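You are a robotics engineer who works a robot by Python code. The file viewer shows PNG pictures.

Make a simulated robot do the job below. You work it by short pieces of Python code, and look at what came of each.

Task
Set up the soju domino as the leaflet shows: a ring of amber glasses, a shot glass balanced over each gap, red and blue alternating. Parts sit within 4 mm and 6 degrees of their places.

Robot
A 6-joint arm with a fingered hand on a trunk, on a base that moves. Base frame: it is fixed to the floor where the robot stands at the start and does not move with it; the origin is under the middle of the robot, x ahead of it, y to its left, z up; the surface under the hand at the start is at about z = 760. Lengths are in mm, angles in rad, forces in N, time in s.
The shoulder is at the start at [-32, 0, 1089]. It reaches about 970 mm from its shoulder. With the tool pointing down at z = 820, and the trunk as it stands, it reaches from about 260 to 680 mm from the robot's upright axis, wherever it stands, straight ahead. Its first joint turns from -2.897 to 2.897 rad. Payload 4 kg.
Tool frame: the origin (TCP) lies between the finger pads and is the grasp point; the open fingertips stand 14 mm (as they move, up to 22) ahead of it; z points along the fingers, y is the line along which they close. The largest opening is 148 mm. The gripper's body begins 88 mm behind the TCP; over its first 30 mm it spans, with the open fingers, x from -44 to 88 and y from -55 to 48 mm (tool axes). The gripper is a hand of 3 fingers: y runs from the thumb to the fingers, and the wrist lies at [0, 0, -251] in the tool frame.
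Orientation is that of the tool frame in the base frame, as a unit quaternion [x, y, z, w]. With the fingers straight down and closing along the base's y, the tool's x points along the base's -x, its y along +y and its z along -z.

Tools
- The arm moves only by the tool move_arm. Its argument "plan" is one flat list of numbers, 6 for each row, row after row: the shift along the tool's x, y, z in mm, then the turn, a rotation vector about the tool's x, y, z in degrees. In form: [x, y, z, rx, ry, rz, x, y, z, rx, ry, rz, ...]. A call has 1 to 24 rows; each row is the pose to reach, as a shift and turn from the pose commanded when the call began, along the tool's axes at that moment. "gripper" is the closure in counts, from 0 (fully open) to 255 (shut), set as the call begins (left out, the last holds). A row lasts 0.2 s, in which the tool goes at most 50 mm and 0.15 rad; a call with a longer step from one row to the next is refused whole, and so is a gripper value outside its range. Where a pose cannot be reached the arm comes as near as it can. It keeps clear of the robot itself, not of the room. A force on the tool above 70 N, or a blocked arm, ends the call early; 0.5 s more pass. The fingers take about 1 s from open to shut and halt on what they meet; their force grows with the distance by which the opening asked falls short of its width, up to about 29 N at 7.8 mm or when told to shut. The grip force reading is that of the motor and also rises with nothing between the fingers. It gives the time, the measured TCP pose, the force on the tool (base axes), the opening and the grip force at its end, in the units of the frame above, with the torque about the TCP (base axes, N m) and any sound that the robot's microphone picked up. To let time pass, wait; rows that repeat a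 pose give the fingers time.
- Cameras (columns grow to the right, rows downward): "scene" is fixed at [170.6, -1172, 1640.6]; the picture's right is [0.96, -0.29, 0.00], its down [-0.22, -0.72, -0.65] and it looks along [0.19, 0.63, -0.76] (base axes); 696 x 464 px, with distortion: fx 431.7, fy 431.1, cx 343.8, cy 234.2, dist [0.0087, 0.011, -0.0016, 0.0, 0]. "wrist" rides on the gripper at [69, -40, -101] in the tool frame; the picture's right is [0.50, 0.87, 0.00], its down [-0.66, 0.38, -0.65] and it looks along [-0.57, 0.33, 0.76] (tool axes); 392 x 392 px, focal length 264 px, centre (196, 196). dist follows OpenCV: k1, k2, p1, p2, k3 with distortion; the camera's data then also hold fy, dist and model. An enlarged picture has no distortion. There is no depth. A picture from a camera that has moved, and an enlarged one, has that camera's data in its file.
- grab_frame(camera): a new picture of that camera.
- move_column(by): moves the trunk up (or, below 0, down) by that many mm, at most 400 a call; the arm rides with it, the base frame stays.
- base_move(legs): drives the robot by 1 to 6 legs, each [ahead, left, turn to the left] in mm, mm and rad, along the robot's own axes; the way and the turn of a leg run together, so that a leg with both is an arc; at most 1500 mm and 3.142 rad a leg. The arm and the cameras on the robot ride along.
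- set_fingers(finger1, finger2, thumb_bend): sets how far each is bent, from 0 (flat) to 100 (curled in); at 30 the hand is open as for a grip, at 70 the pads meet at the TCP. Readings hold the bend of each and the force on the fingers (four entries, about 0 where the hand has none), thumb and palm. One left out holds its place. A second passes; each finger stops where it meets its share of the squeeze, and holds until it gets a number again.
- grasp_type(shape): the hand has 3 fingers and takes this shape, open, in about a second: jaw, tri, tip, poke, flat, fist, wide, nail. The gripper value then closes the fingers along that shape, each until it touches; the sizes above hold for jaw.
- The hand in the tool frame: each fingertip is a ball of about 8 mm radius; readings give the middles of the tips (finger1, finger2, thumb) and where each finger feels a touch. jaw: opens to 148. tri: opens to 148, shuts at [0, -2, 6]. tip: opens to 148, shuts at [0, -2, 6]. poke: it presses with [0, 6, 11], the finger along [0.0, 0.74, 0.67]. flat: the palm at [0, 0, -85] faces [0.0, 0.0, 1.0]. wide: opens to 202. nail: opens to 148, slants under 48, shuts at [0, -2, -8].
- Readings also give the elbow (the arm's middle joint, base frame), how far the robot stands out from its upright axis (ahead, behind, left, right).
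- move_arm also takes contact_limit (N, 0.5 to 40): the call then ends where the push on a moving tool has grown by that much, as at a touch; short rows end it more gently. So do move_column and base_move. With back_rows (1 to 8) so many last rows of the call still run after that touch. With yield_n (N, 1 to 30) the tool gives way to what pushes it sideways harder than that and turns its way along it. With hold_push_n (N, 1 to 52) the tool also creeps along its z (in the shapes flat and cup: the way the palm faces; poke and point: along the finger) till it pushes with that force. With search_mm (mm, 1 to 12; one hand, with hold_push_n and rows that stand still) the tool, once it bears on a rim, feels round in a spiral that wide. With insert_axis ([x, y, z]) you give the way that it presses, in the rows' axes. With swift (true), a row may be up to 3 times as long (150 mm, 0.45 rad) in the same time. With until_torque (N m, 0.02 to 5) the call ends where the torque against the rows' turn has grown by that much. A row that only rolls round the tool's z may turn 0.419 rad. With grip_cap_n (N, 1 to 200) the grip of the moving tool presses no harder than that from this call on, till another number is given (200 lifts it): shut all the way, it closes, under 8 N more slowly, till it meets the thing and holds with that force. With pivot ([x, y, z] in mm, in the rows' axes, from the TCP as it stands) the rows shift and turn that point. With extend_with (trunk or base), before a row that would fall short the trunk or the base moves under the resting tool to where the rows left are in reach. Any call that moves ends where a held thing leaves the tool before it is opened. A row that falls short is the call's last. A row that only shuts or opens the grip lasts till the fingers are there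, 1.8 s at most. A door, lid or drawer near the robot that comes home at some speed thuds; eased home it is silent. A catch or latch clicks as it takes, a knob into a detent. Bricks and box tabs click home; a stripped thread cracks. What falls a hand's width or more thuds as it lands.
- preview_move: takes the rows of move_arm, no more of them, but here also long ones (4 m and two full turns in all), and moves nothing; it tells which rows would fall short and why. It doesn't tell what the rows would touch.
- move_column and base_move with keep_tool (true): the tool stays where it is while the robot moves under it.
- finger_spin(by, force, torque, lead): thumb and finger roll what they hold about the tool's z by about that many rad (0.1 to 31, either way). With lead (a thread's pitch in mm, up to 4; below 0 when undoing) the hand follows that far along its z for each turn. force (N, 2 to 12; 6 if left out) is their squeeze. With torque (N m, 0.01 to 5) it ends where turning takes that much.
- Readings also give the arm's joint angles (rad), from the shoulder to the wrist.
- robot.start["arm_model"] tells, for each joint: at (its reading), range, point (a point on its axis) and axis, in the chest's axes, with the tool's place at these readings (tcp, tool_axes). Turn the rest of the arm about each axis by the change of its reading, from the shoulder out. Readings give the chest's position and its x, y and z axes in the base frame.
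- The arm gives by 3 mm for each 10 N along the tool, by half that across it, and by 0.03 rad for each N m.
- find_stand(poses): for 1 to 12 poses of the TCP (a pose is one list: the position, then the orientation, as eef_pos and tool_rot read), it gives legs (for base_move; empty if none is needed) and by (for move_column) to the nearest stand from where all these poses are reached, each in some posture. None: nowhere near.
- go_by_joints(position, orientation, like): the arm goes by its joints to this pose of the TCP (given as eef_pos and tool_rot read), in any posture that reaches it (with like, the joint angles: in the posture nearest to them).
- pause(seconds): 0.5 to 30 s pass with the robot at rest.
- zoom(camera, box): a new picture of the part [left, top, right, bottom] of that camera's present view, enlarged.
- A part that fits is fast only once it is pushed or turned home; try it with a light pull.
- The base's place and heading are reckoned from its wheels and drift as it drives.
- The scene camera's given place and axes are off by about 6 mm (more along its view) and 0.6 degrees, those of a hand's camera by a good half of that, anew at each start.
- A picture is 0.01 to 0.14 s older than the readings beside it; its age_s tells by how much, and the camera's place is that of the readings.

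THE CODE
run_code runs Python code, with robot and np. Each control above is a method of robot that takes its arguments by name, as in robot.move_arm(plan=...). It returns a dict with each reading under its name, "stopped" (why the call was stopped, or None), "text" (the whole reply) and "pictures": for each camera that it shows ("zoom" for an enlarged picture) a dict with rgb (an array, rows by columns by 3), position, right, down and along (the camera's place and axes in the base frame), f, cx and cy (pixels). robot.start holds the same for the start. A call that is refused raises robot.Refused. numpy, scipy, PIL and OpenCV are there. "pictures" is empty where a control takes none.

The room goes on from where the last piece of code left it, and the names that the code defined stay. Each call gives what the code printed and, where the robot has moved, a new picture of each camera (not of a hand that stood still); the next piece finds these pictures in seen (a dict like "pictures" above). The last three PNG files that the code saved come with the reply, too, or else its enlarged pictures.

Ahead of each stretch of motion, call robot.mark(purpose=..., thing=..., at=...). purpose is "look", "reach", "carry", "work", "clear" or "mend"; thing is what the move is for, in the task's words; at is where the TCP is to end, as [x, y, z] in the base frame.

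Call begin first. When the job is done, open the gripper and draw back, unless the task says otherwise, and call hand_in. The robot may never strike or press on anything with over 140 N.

Request:
begin()

```text
The code runs in /workdir/runs/start0.
t: 0.0
eef_pos: [-6.5, -429.2, 1010.2]
tool_rot: [0.0, 1.0, 0.001, 0.001]
force: [-0.6, -0.7, 0.7]
wrist_torque: [0.05, 0.02, 0.0]
gripper_width: 147.8
grasp_force: 0.0
shape: jaw
bend: [30.0, 30.0, 30.0]
finger forces: [0.0, 0.0, 0.0, 0.0, 0.0, 0.0]
fingertips: [[71.1, 41.1, 6.2], [-71.4, 41.4, 6.0], [0.9, -82.0, 5.8]]
joint angles: [1.578, 0.258, 0.0, 1.963, 0.206, 0.932, 3.011]
elbow: [22.4, -130.0, 1436.7]
trunk travel left (down, up): [-241.0, 76.0]
robot x, y, heading: [-3.7, -1.6, -0.001]
stands out: [260.0, 297.0, 348.0, 521.0]
chest position: [-62.1, 0.7, 1094.4]
chest axes: [[0.9871, 0.0, -0.1599], [0.0, 1.0, 0.0], [0.1599, 0.0, 0.9871]]
at 0 s; pictures: scene, wrist
```

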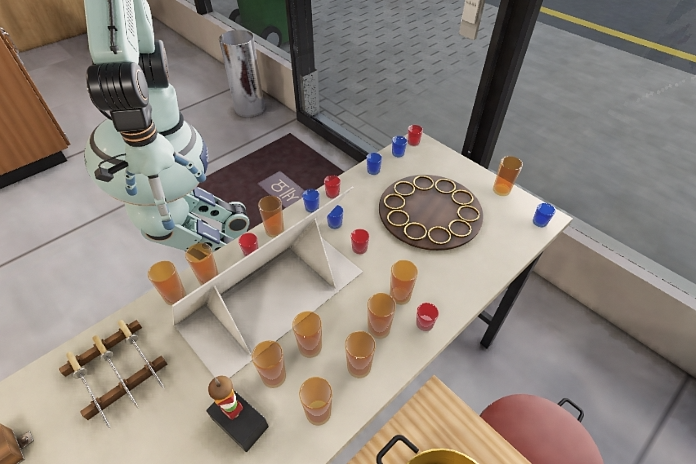

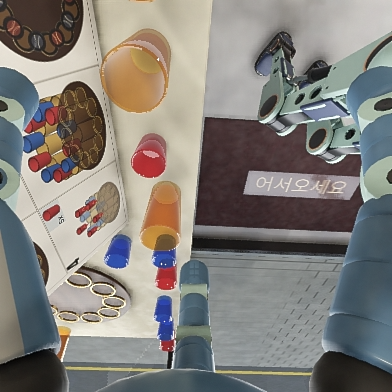

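```python
import numpy as np, cv2
from PIL import Image
print(robot.start.keys())
for k,v in robot.start.items():
    if k!='pictures': print(k, v)
for c,p in robot.start['pictures'].items():
    print(c,{k:(v if k!='rgb' else v.shape) for k,v in p.items()})
z=robot.zoom(camera='wrist',box=[0,0,160,160]); Image.fromarray(z['pictures']['zoom']['rgb']).save('a.png')
print({k:(v if k!='rgb' else v.shape) for k,v in z['pictures']['zoom'].items()})
z=robot.zoom(camera='wrist',box=[0,70,160,230]); Image.fromarray(z['pictures']['zoom']['rgb']).save('b.png')
z=robot.zoom(camera='wrist',box=[20,170,200,350]); Image.fromarray(z['pictures']['zoom']['rgb']).save('c.png')
```

```text
dict_keys(['stopped', 'text', 't', 'eef_pos', 'tool_rot', 'force', 'wrist_torque', 'gripper_width', 'grasp_force', 'shape', 'bend', 'finger forces', 'fingertips', 'joint angles', 'elbow', 'trunk travel left (down, up)', 'robot x, y, heading', 'stands out', 'chest position', 'chest axes', 'pictures', 'arm_model'])
stopped None
text t: 0.0
eef_pos: [-6.5, -429.2, 1010.2]
tool_rot: [0.0, 1.0, 0.001, 0.001]
force: [-0.6, -0.7, 0.7]
wrist_torque: [0.05, 0.02, 0.0]
gripper_width: 147.8
grasp_force: 0.0
shape: jaw
bend: [30.0, 30.0, 30.0]
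finger forces: [0.0, 0.0, 0.0, 0.0, 0.0, 0.0]
fingertips: [[71.1, 41.1, 6.2], [-71.4, 41.4, 6.0], [0.9, -82.0, 5.8]]
joint angles: [1.578, 0.258, 0.0, 1.963, 0.206, 0.932, 3.011]
elbow: [22.4, -130.0, 1436.7]
trunk travel left (down, up): [-241.0, 76.0]
robot x, y, heading: [-3.7, -1.6, -0.001]
stands out: [260.0, 297.0, 348.0, 521.0]
chest position: [-62.1, 0.7, 1094.4]
chest axes: [[0.9871, 0.0, -0.1599], [0.0, 1.0, 0.0], [0.1599, 0.0, 0.9871]]
t 0.0
eef_pos [-6.5, -429.2, 1010.2]
tool_rot [0.0, 1.0, 0.001, 0.001]
force [-0.6, -0.7, 0.7]
wrist_torque [0.05, 0.02, 0.0]
gripper_width 147.8
grasp_force 0.0
shape jaw
bend [30.0, 30.0, 30.0]
finger forces [0.0, 0.0, 0.0, 0.0, 0.0, 0.0]
fingertips [[71.1, 41.1, 6.2], [-71.4, 41.4, 6.0], [0.9, -82.0, 5.8]]
joint angles [1.578, 0.258, 0.0, 1.963, 0.206, 0.932, 3.011]
elbow [22.4, -130.0, 1436.7]
trunk travel left (down, up) [-241.0, 76.0]
robot x, y, heading [-3.7, -1.6, -0.001]
stands out [260.0, 297.0, 348.0, 521.0]
chest position [-62.1, 0.7, 1094.4]
chest axes [[0.9871, 0.0, -0.1599], [0.0, 1.0, 0.0], [0.1599, 0.0, 0.9871]]
arm_model {'at': [1.57743, 0.25761, 0.0, 1.9628, 0.20525, 0.93218, 3.00999], 'range': [[-2.86234, 2.86234], [-1.46608, 2.05949], [0.0, 0.0], [0.03491, 2.56563], [-2.86234, 2.86234], [-2.00713, 2.00713], [-3.00197, 3.00197]], 'point': [[30.0, 0.0, -167.5], [30.0, 0.0, 0.0], [29.8, -28.6, 108.6], [29.1, -132.2, 352.3], [28.4, -243.2, 315.7], [27.1, -430.4, 173.6], [38.6, -430.4, 104.5]], 'axis': [[0.0, 0.0, -1.0], [1.0, -0.0067, 0.0], [0.0, 0.0, 0.0], [1.0, -0.0067, 0.0], [-0.0053, -0.7962, -0.6049], [0.9782, -0.1298, 0.1623], [0.1637, -0.0001, -0.9865]], 'slides': [False, False, False, False, False, False, False], 'tcp': [68.2, -430.4, -73.7], 'tool_axes': [[-0.9865, -0.0014, -0.1637], [-0.0014, 1.0, -0.0004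], [0.1637, -0.0001, -0.9865]]}
scene {'position': array([  170.6, -1172. ,  1640.6]), 'right': array([ 0.9572, -0.2894,  0.    ]), 'down': array([-0.2188, -0.7235, -0.6548]), 'along': array([ 0.1895,  0.6267, -0.7558]), 'f': 431.7, 'cx': 343.8, 'cy': 234.2, 'fy': 431.1, 'dist': array([ 0.0087,  0.011 , -0.0016,  0.    ,  0.    ]), 'model': 'radial', 'age_s': 0.031, 'rgb': (464, 696, 3)}
wrist {'position': array([ -74.6, -469. , 1110.7]), 'right': array([-0.5027,  0.8644, -0.0019]), 'down': array([0.6516, 0.3805, 0.6563]), 'along': array([ 0.568 ,  0.3286, -0.7545]), 'f': 264.2, 'cx': 196.0, 'cy': 196.0, 'age_s': 0.044, 'rgb': (392, 392, 3)}
{'position': array([ -74.6, -469. , 1110.7]), 'right': array([-0.5027,  0.8644, -0.0019]), 'down': array([0.6516, 0.3805, 0.6563]), 'along': array([ 0.568 ,  0.3286, -0.7545]), 'f': 647.2, 'cx': 480.2, 'cy': 480.2, 'age_s': 0.044, 'rgb': (392, 392, 3)}
at 0 s; pictures: a.png, b.png, c.png
```

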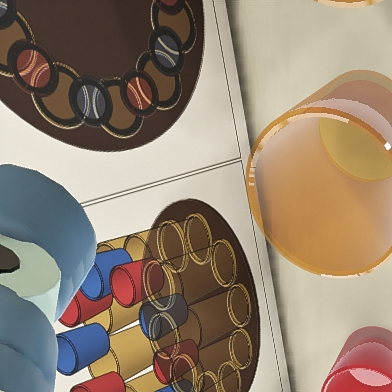

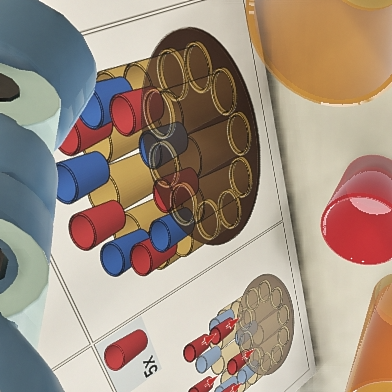

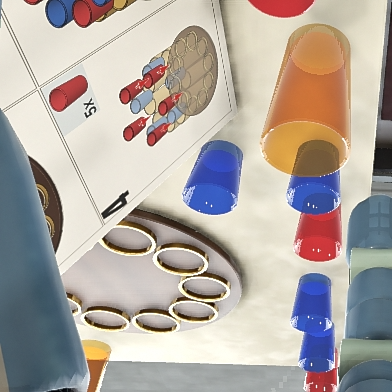

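```python
def zm(cam,box,name,up=None):
    z=robot.zoom(camera=cam,box=box)['pictures']['zoom']
    im=Image.fromarray(z['rgb'])
    if up: im=im.resize((im.width*up,im.height*up),Image.LANCZOS)
    im.save(name); return z
z1=zm('scene',[350,110,590,270],'a.png',2)
print({k:(v if k!='rgb' else v.shape) for k,v in z1.items()})
z2=zm('scene',[140,160,380,320],'b.png',2)
z3=zm('scene',[200,250,470,430],'c.png',2)
```

```text
{'position': array([  170.6, -1172. ,  1640.6]), 'right': array([ 0.9572, -0.2894,  0.    ]), 'down': array([-0.2188, -0.7235, -0.6548]), 'along': array([ 0.1895,  0.6267, -0.7558]), 'f': 1239.9, 'cx': -13.3, 'cy': 356.4, 'age_s': 0.031, 'rgb': (460, 696, 3)}
at 0 s; pictures: a.png, b.png, c.png
```

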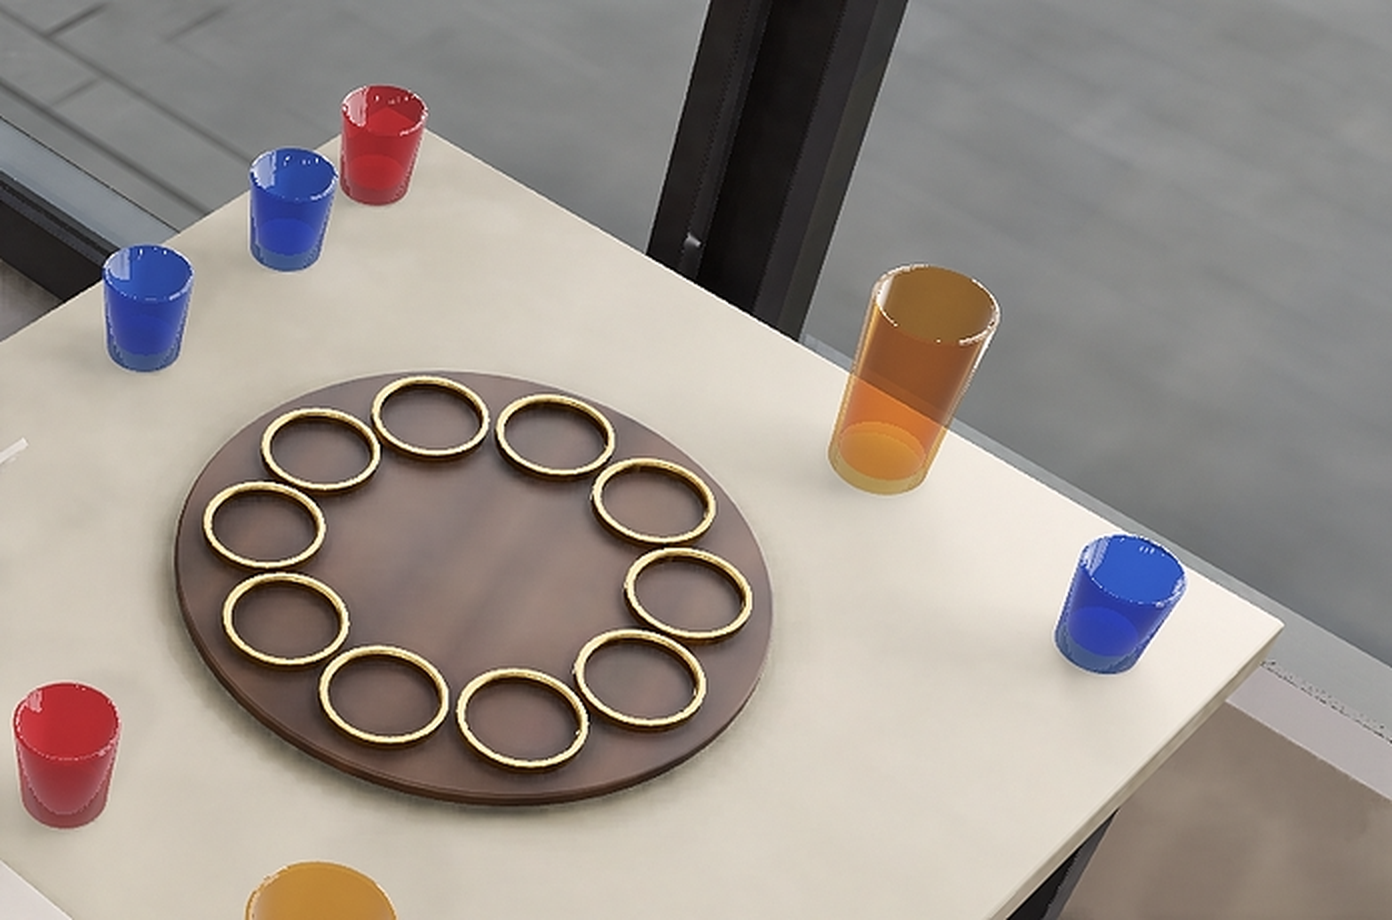

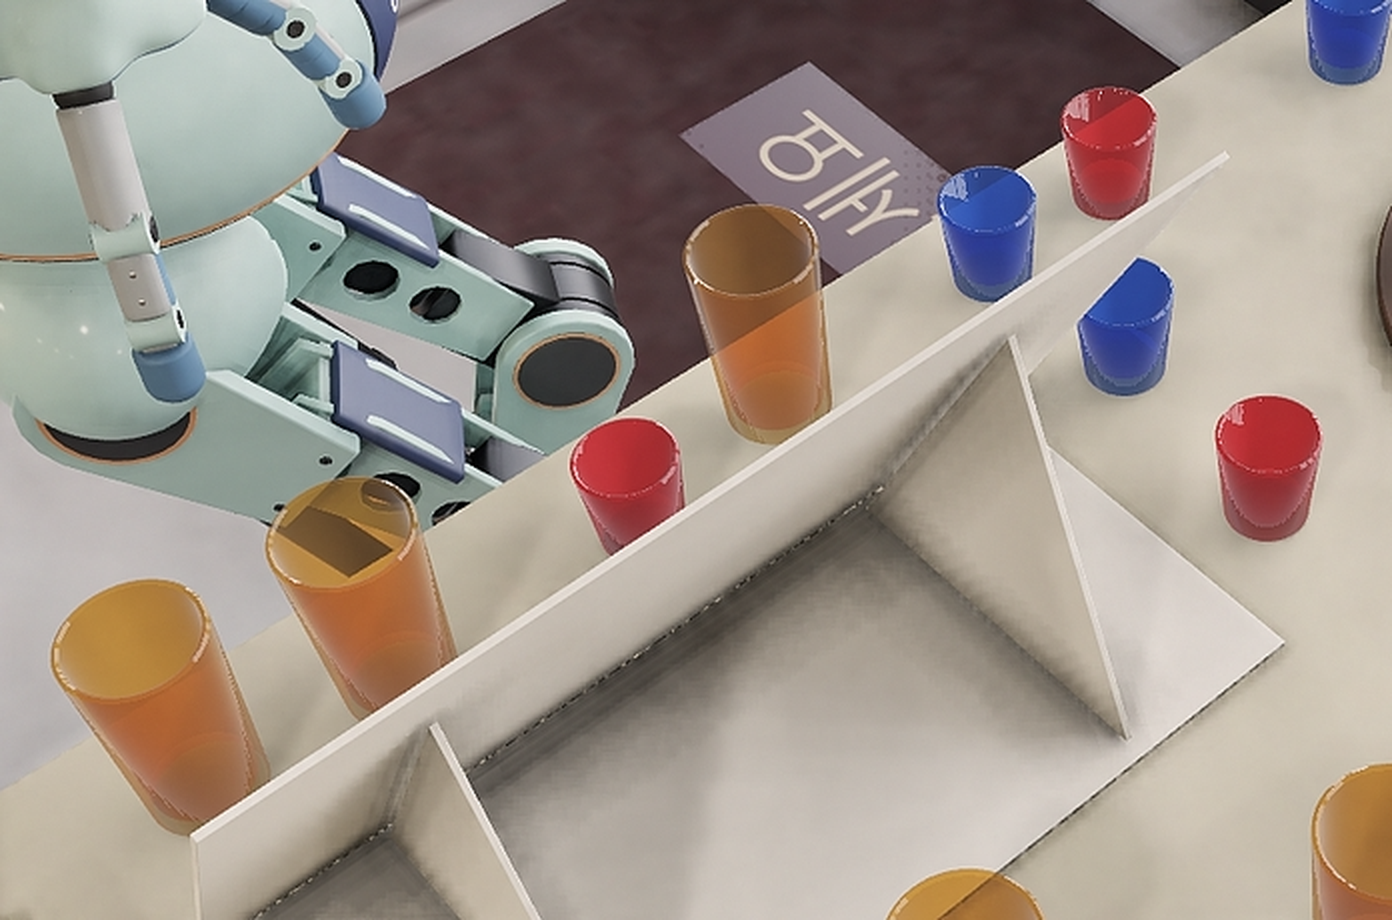

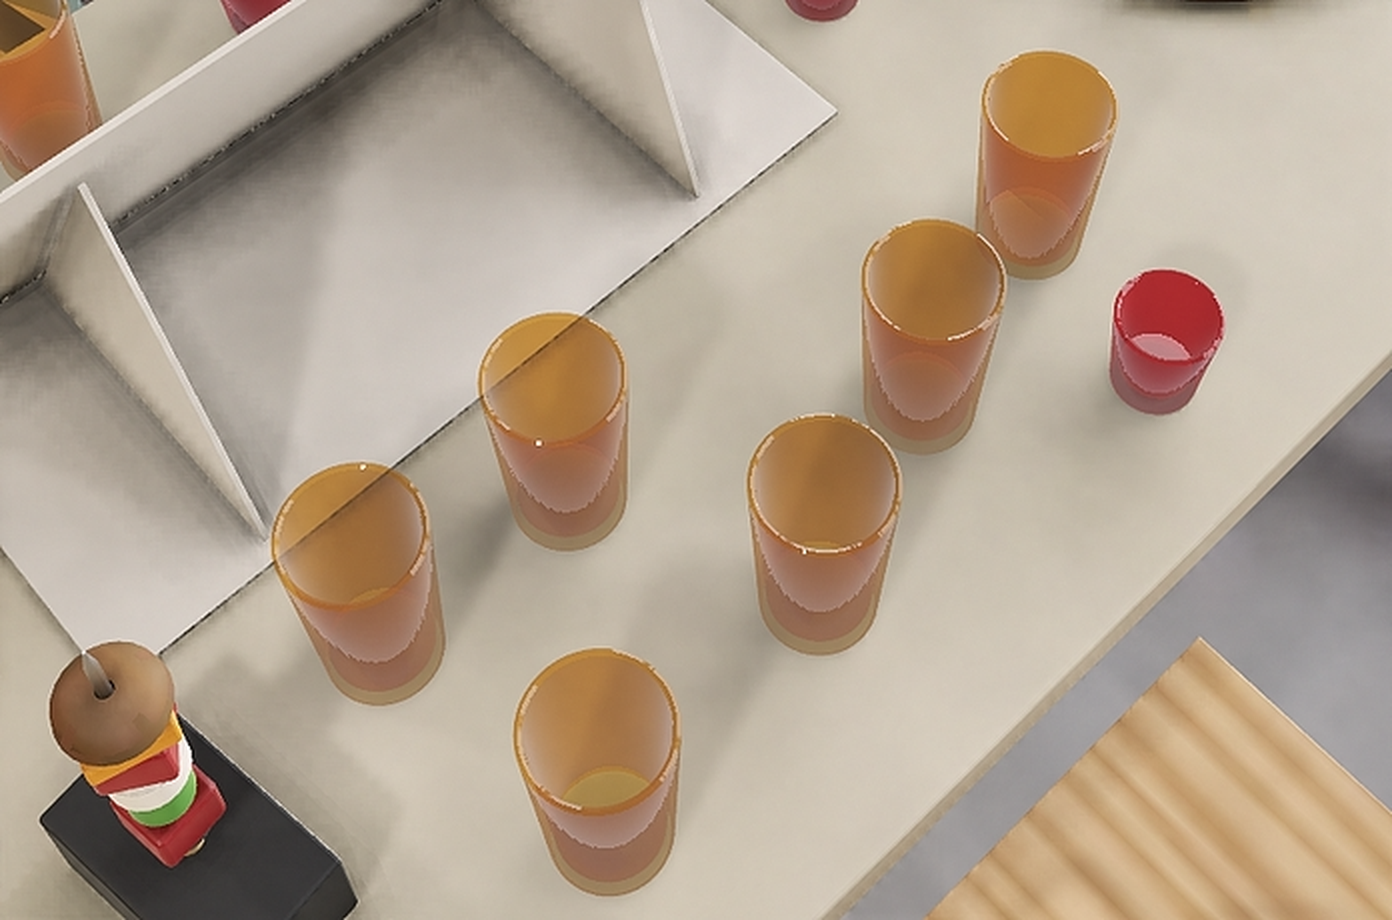

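```python
from scipy.spatial.transform import Rotation as Rot
from scipy.optimize import least_squares
def camR(p): return np.array([p['right'],p['down'],p['along']],float)
def ray(p,u,v):
    if 'dist' in p and p.get('dist') is not None:
        K=np.array([[p['f'],0,p['cx']],[0,p.get('fy',p['f']),p['cy']],[0,0,1]])
        x,y=cv2.undistortPoints(np.array([[[u,v]]],float),K,np.array(p['dist'],float))[0,0]
    else: x,y=(u-p['cx'])/p['f'],(v-p['cy'])/p['f']
    d=camR(p).T@np.array([x,y,1.]); return d/np.linalg.norm(d)
def hit(p,u,v,z):
    d=ray(p,u,v); o=np.array(p['position'],float); return o+d*(z-o[2])/d[2]
def proj(p,X):
    X=np.atleast_2d(X).astype(float); c=(X-np.array(p['position']))@camR(p).T
    x,y=c[:,0]/c[:,2],c[:,1]/c[:,2]
    if 'dist' in p and p.get('dist') is not None:
        k1,k2,p1,p2,k3=p['dist']; r2=x*x+y*y; k=1+k1*r2+k2*r2**2+k3*r2**3
        x,y=x*k+2*p1*x*y+p2*(r2+2*x*x), y*k+p1*(r2+2*y*y)+2*p2*x*y
    return np.stack([p['f']*x+p['cx'],p.get('fy',p['f'])*y+p['cy']],1)
S0=robot.start['pictures']['scene']; W0=robot.start['pictures']['wrist']
np.set_printoptions(precision=1,suppress=True,linewidth=150)
def h2(z,u,v,zz=760): return hit(z,u/2,v/2,zz)
for n,(zz,u,v) in dict(R1=(z1,380,180),B1=(z1,287,245),B2=(z1,143,346),A1=(z1,878,457),B3=(z1,1100,640),tray=(z1,475,585),R2=(z1,65,795),
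  R3=(z2,1108,190),B4=(z2,990,270),B5=(z2,1123,362),A2=(z2,778,405),A3=(z2,400,680),A4=(z2,210,790),R4=(z2,643,530),
  A5=(z3,1030,235),A6=(z3,920,410),A7=(z3,818,605),A8=(z3,570,503),A9=(z3,388,655),A10=(z3,615,840),R5=(z3,1155,375),
  c1=(z1,420,125),c2=(z1,1282,625),e1=(z2,0,790),e2=(z3,830,915),easel1=(z2,1283,643),easel2=(z3,115,690),skew=(z3,190,830)).items():
    print(n,h2(zz,u,v))
```

```text
R1 [ 733.9 -120.2  760. ]
B1 [ 660.6 -160.   760. ]
B2 [ 554.6 -217.9  760. ]
A1 [ 888.7 -409.7  760. ]
B3 [ 924.7 -554.6  760. ]
tray [ 651.6 -433.6  760. ]
R2 [ 417.1 -501.5  760. ]
R3 [ 404.6 -278.8  760. ]
B4 [ 332.8 -317.   760. ]
B5 [ 379.  -395.7  760. ]
A2 [ 215.  -374.9  760. ]
A3 [  28.9 -483.9  760. ]
A4 [ -52.1 -517.6  760. ]
R4 [ 142.2 -431.8  760. ]
A5 [ 464.9 -669.5  760. ]
A6 [ 384.2 -740.5  760. ]
A7 [ 312.9 -813.1  760. ]
A8 [ 225.  -738.7  760. ]
A9 [ 137.4 -782.3  760. ]
A10 [ 207.8 -880.6  760. ]
R5 [ 491.1 -754.6  760. ]
c1 [777.3 -78.1 760. ]
c2 [1014.8 -571.5  760. ]
e1 [-135.9 -492.3  760. ]
e2 [ 279.  -931.1  760. ]
easel1 [ 400.  -575.6  760. ]
easel2 [  28.6 -764.7  760. ]
skew [  50.4 -829.1  760. ]
at 0 s; pictures: none, as the robot has not moved
```

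```python
z4=zm('scene',[60,0,340,280],'a.png',2)
Image.fromarray(S0['rgb']).resize((1392,928),Image.LANCZOS).save('b.png')
Image.fromarray(W0['rgb']).resize((1176,1176),Image.LANCZOS).save('c.png')
q0=[0,1,0,0]
for P in ([208,-881,870],[313,-813,870],[925,-555,820],[889,-410,870],[651,-434,880]):
    r=robot.find_stand(poses=[P+q0]); print(P,r['text'])
```

```text
[208, -881, 870] legs: [[0.0, -300.0, 0.0], [0.0, 0.0, -0.524]]
by: 0.0
[313, -813, 870] legs: [[75.0, -225.0, 0.0]]
by: 0.0
[925, -555, 820] legs: [[1200.0, -750.0, 0.0]]
by: 0.0
[889, -410, 870] legs: [[1200.0, -750.0, 0.0]]
by: 0.0
[651, -434, 880] legs: [[225.0, -150.0, 0.0]]
by: 0.0
at 0 s; pictures: scene, wrist, a.png, b.png, c.png
```

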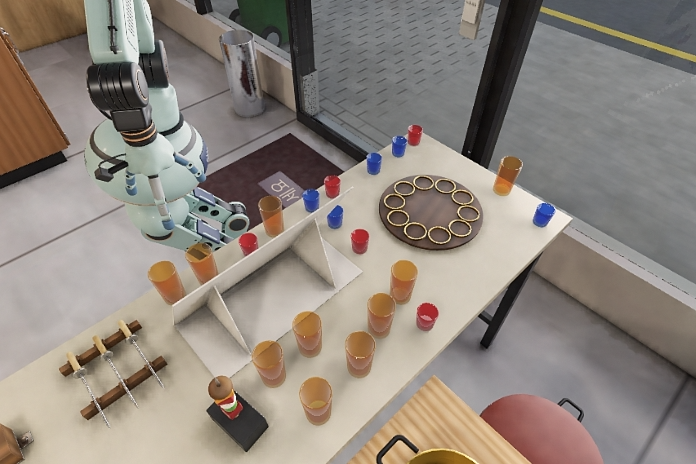

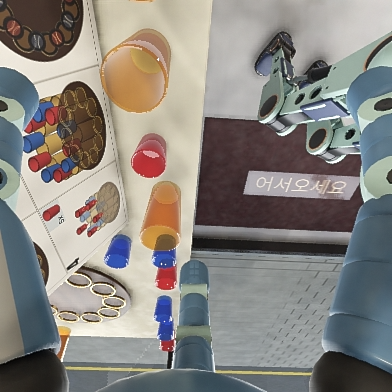

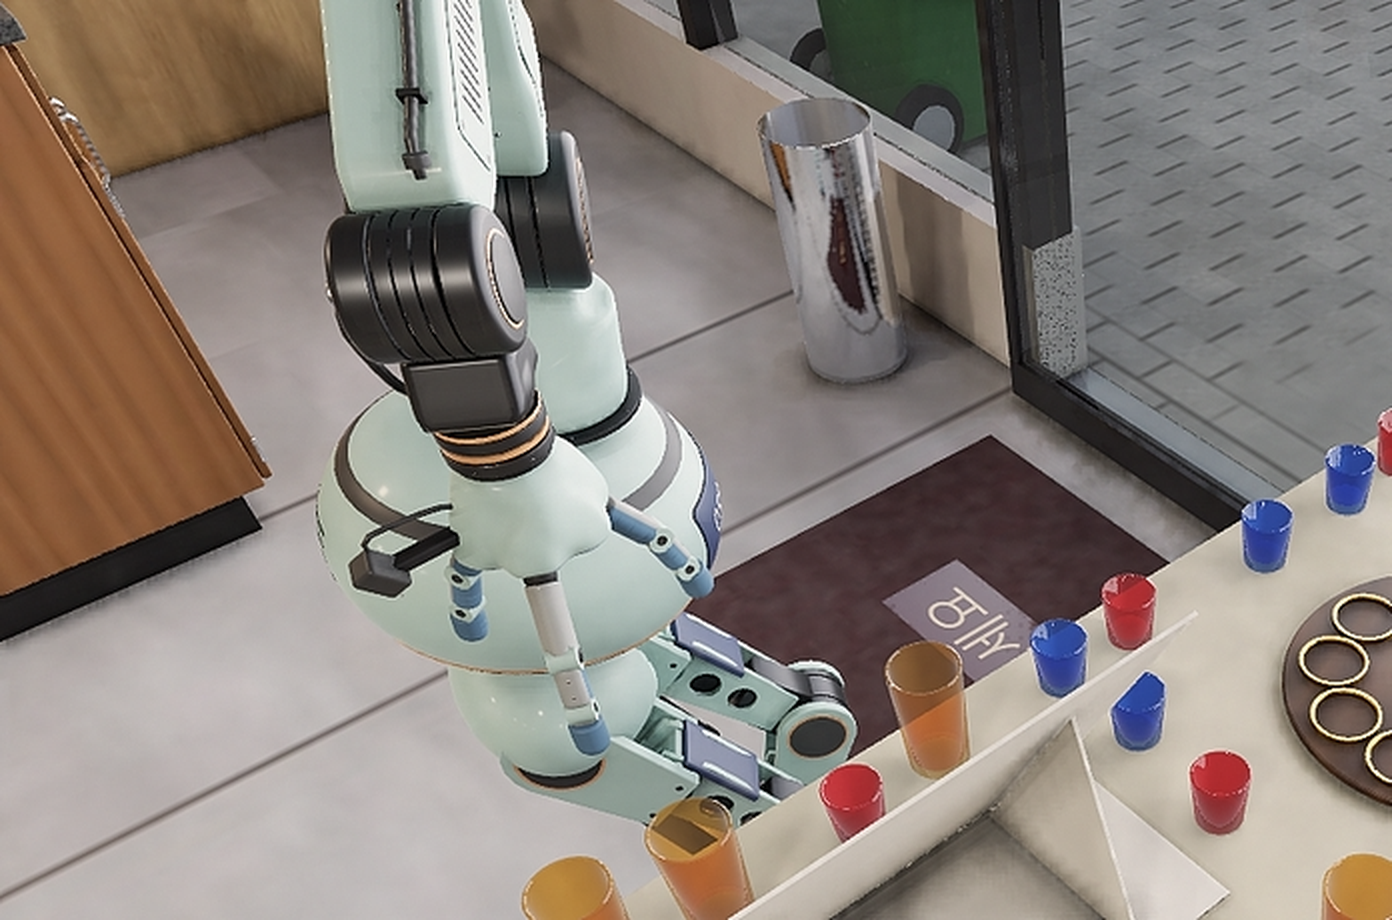

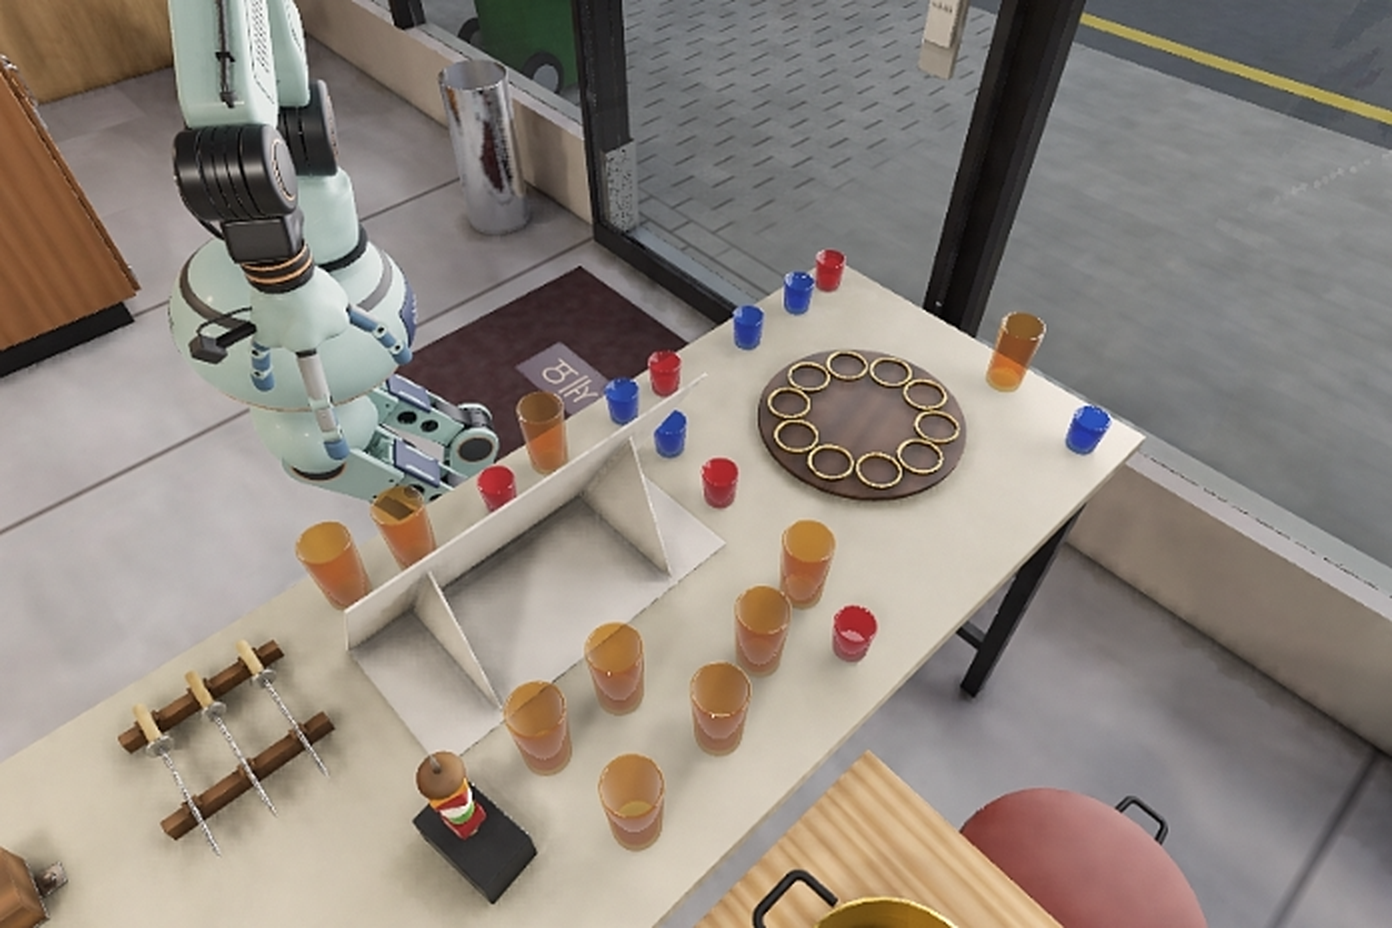

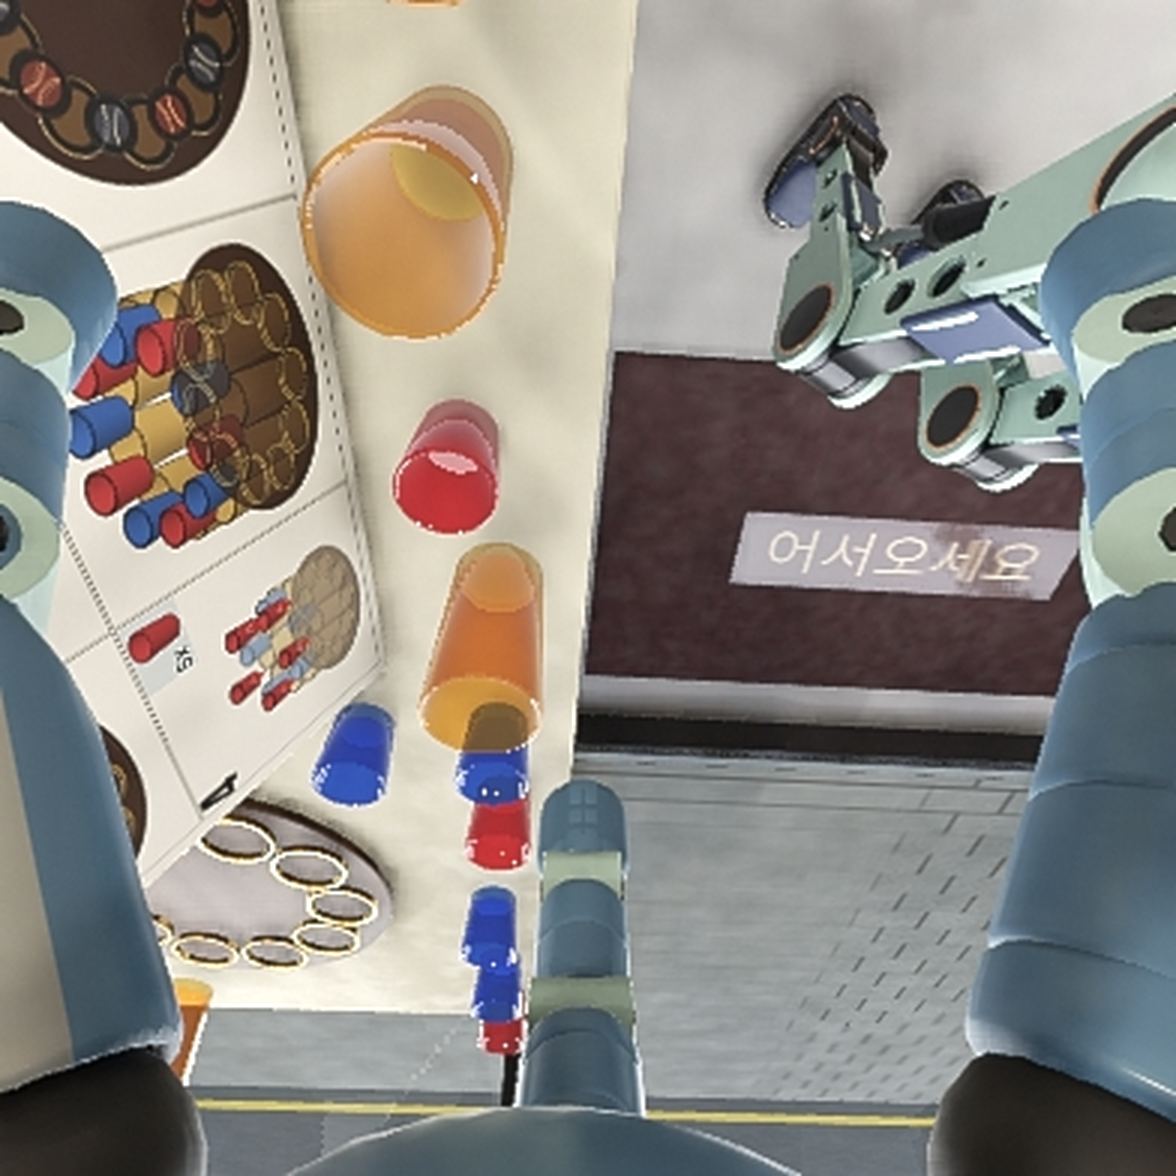

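```python
from scipy.ndimage import map_coordinates, gaussian_filter
from scipy.spatial import ConvexHull
TH=np.linspace(0,2*np.pi,96,endpoint=False)
def circ(c,r,th=TH): return np.stack([c[0]+r*np.cos(th),c[1]+r*np.sin(th),np.full(len(th),c[2])],1)
def cone_hull(p,x,y,z0,h,rb,rt):
    P=proj(p,np.vstack([circ((x,y,z0),rb),circ((x,y,z0+h),rt)]))
    return P[ConvexHull(P).vertices]
def poly_sd(poly,Q):
    # signed distance of Q to closed CCW convex polygon (pos outside)
    A=poly;B=np.roll(poly,-1,0);E=B-A;L=np.linalg.norm(E,axis=1)+1e-12
    N=np.stack([E[:,1],-E[:,0]],1)/L[:,None]
    if np.sum(A[:,0]*B[:,1]-A[:,1]*B[:,0])<0: N=-N
    return (Q@N.T-np.sum(A*N,1)).max(1)
def resample(poly,n):
    A=np.vstack([poly,poly[:1]]);s=np.r_[0,np.cumsum(np.linalg.norm(np.diff(A,axis=0),axis=1))]
    t=np.linspace(0,s[-1],n,endpoint=False);P=np.stack([np.interp(t,s,A[:,0]),np.interp(t,s,A[:,1])],1)
    T=np.roll(P,-1,0)-np.roll(P,1,0);N=np.stack([T[:,1],-T[:,0]],1);N/=np.linalg.norm(N,axis=1)[:,None]
    if np.mean(np.sum((P-P.mean(0))*N,1))<0:N=-N
    return P,N
def lab(p):
    if '_lab' not in p:
        L=cv2.cvtColor(p['rgb'].astype(np.float32)/255,cv2.COLOR_RGB2Lab); p['_lab']=gaussian_filter(L,(0.8,0.8,0))
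    return p['_lab']
def edges(p,P,N,k,wl=0.5,thr=1.0,mode=None):
    I=lab(p);s=np.arange(-k-1,k+1.01,0.25)
    Q=P[:,None,:]+s[None,:,None]*N[:,None,:]
    V=np.stack([map_coordinates(I[...,c],[Q[...,1],Q[...,0]],order=1,mode='nearest') for c in range(3)],-1)
    D=(V[:,4:]-V[:,:-4]); ss=s[2:-2]
    G=np.sqrt((wl*D[...,0])**2+D[...,1]**2+D[...,2]**2) if mode is None else mode(D)
    Gw=G*np.exp(-0.5*(ss/(1.2*k))**2)
    j=Gw.argmax(1);g=G[np.arange(len(P)),j]
    # centroid refine
    off=[]
    for i,jj in enumerate(j):
        a,b=max(0,jj-4),min(len(ss),jj+5);w=np.clip(G[i,a:b]-0.5*g[i],0,None);off.append((w*ss[a:b]).sum()/max(w.sum(),1e-9))
    E=P+np.array(off)[:,None]*N
    H,W=I.shape[:2]
    ok=(g>thr)&(j>1)&(j<len(ss)-2)&(E[:,0]>3)&(E[:,0]<W-4)&(E[:,1]>3)&(E[:,1]<H-4)
    return E[ok]
def zoom_at(cam,base,X,half):
    u,v=proj(base,X)[0]; H,W=base['rgb'].shape[:2]; hw=half*W/H
    u=np.clip(u,hw,W-hw);v=np.clip(v,half,H-half)
    return robot.zoom(camera=cam,box=[int(round(u-hw)),int(round(v-half)),int(round(u+hw)),int(round(v+half))])['pictures']['zoom']
init=dict(R1=(733.9,-120.2),B1=(660.6,-160),B2=(554.6,-217.9),A1=(888.7,-409.7),B3=(924.7,-554.6),R2=(417.1,-501.5),R3=(404.6,-278.8),B4=(332.8,-317),B5=(379,-395.7),A2=(215,-374.9),A3=(28.9,-483.9),A4=(-52.1,-517.6),R4=(142.2,-431.8),A5=(464.9,-669.5),A6=(384.2,-740.5),A7=(312.9,-813.1),A8=(225,-738.7),A9=(137.4,-782.3),A10=(207.8,-880.6),R5=(491.1,-754.6))
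ZS={n:zoom_at('scene',S0,[*xy,800],39) for n,xy in init.items()}
print(ZS['A1']['f'],ZS['A1']['rgb'].shape)
def fit_cone(p,x0,free,ks=(14,8,4,2.5,2.5),n=160):
    x=np.array(x0,float);free=np.array(free)
    for k in ks:
        P,N=resample(cone_hull(p,*x),n);E=edges(p,P,N,k)
        def f(v):
            y=x.copy();y[free]=v;return poly_sd(cone_hull(p,*y),E)
        r=least_squares(f,x[free],loss='cauchy',f_scale=max(0.6,k/5),diff_step=None,x_scale=1.0);x[free]=r.x
    return x,E,r.fun
def draw(p,polys=(),pts=(),up=1):
    im=cv2.resize(p['rgb'],None,fx=up,fy=up,interpolation=cv2.INTER_CUBIC).copy()
    for P in polys: cv2.polylines(im,[np.round(((P+.5)*up-.5)*16).astype(np.int32)],True,(0,255,0),1,cv2.LINE_AA,4)
    for E in pts:
        for e in E: cv2.circle(im,tuple(np.round(((e+.5)*up-.5)*16).astype(int)),16,(255,0,255),-1,cv2.LINE_AA,4)
    return im
tiles=[]
for n in ['A1','A5','A7','A10','A8','R2','R5','B3','B2']:
    d=(112,27,33) if n[0]=='A' else (55,18,23)
    x,E,res=fit_cone(ZS[n],[*init[n],760,*d],[0,1,3,4,5])
    print(n,x,len(E),np.round(np.median(abs(res)),2))
    tiles.append(draw(ZS[n],[cone_hull(ZS[n],*x)],[E])[:,150:550])
Image.fromarray(np.vstack([np.hstack(tiles[i:i+3]) for i in (0,3,6)])).save('a.png')
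```

```text
2540.7 (460, 696, 3)
A1 [ 886.6 -411.8  760.   102.8   24.8   29.9] 160 0.22
A5 [ 463.6 -668.6  760.   102.7   24.8   29.8] 157 0.2
A7 [ 313.8 -809.5  760.   101.3   24.9   29.8] 155 0.21
A10 [ 207.2 -875.8  760.   102.8   24.9   29.8] 150 0.18
A8 [ 225.2 -735.3  760.   102.7   24.9   29.9] 153 0.13
R2 [ 416.5 -500.9  760.    50.5   19.4   23.8] 159 0.09
R5 [ 489.8 -754.4  760.    50.9   19.4   23.8] 159 0.11
B3 [ 921.2 -556.1  760.    50.5   19.3   23.8] 160 0.13
B2 [ 554.  -219.1  760.    50.6   19.4   23.8] 160 0.12
at 0 s; pictures: a.png
```

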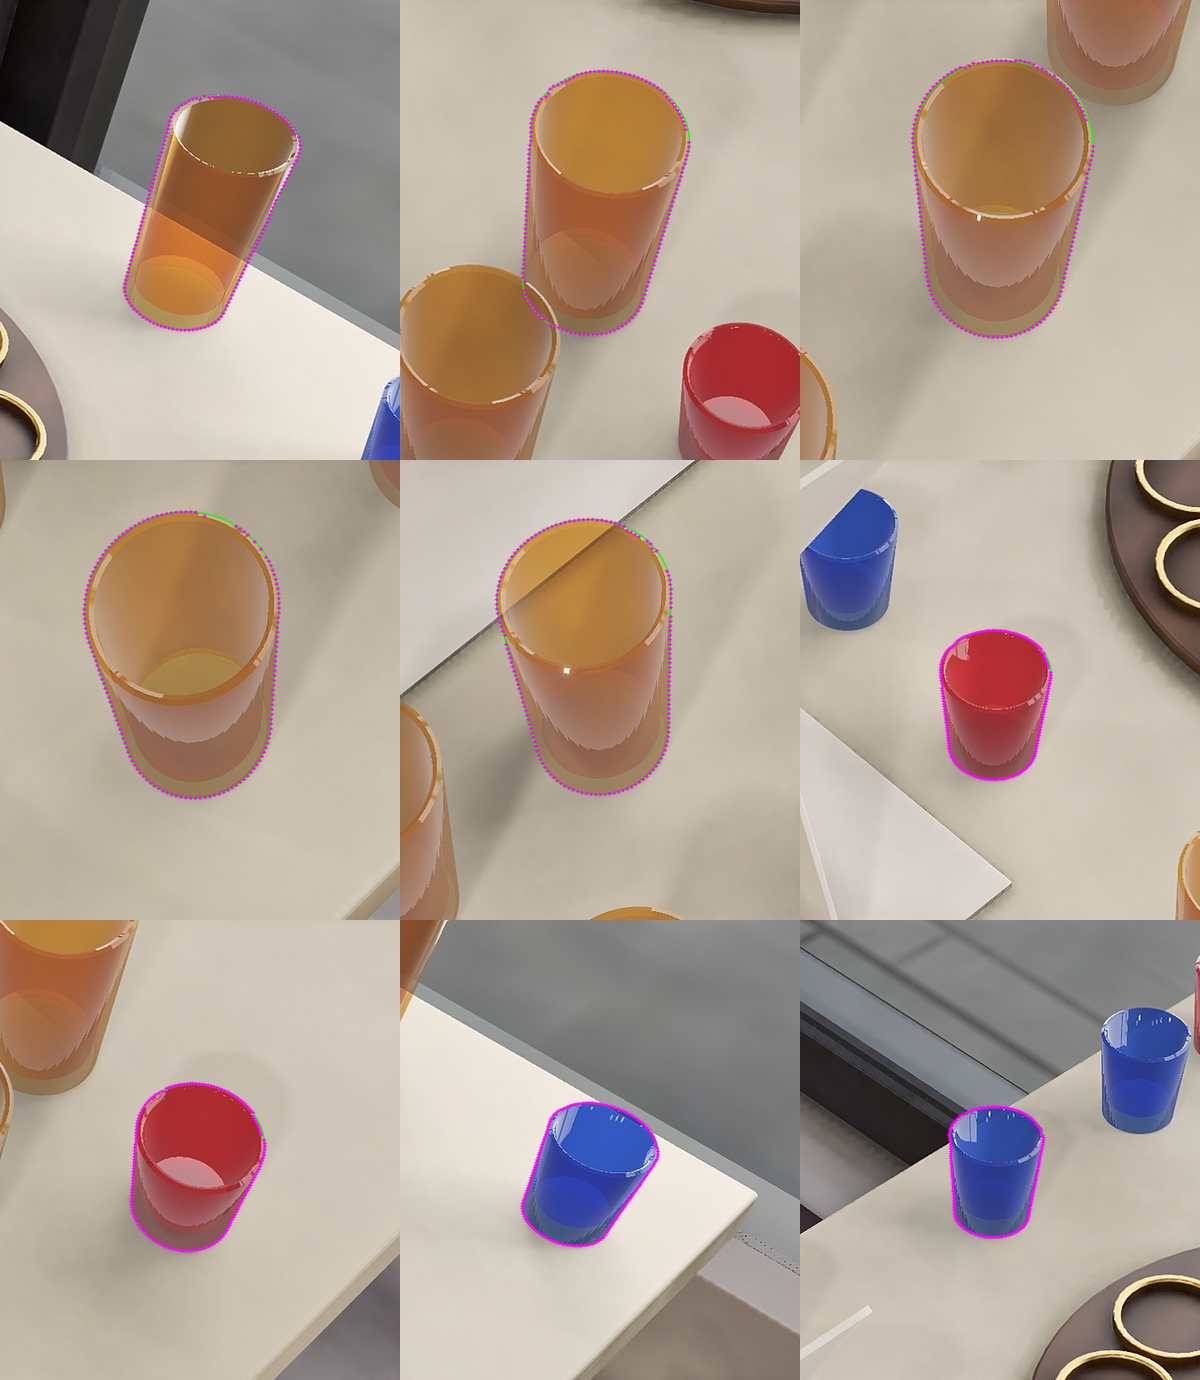

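```python
DA=[102.7,24.9,29.9];DS=[50.6,19.4,23.8]
dims=lambda n: DA if n[0]=='A' else DS
pos={};OBS=[]
tiles=[]
for n in init:
    x,E,res=fit_cone(ZS[n],[*init[n],760,*dims(n)],[0,1])
    pos[n]=x[:2].copy(); good=abs(res)<1.0
    OBS.append(dict(kind='cone',name=n,cam='scene',p=ZS[n],E=E[good]))
    print(n,x[:2],good.sum(),np.round(np.median(abs(res)),2))
    tiles.append(draw(ZS[n],[cone_hull(ZS[n],*x)],[E[good]])[40:420,220:480])
Image.fromarray(np.vstack([np.hstack(tiles[i:i+5]) for i in (0,5,10,15)])).save('a.png')
ZT=robot.zoom(camera='scene',box=[372,172,488,250])['pictures']['zoom']
Image.fromarray(ZT['rgb']).resize((1392,920),Image.LANCZOS).save('b.png')
```

```text
R1 [ 728.5 -122.5] 153 0.15
B1 [ 658.  -162.8] 151 0.13
B2 [ 554.  -219.1] 155 0.13
A1 [ 886.6 -411.7] 157 0.22
B3 [ 921.2 -556.1] 156 0.13
R2 [ 416.5 -501. ] 152 0.11
R3 [ 405.2 -281.1] 139 0.18
B4 [ 333.2 -319.8] 134 0.18
B5 [ 379.  -397.9] 109 0.1
A2 [ 215.4 -374.5] 141 0.21
A3 [  29.8 -484.7] 129 0.27
A4 [ -52.3 -514.8] 137 0.26
R4 [ 142.2 -432. ] 107 0.15
A5 [ 463.6 -668.6] 137 0.23
A6 [ 384.7 -737.1] 137 0.22
A7 [ 313.8 -809.4] 133 0.19
A8 [ 225.2 -735.3] 148 0.15
A9 [ 136.6 -777.6] 160 0.16
A10 [ 207.2 -875.8] 151 0.17
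R5 [ 489.9 -754.3] 150 0.15
at 0 s; pictures: a.png, b.png
```

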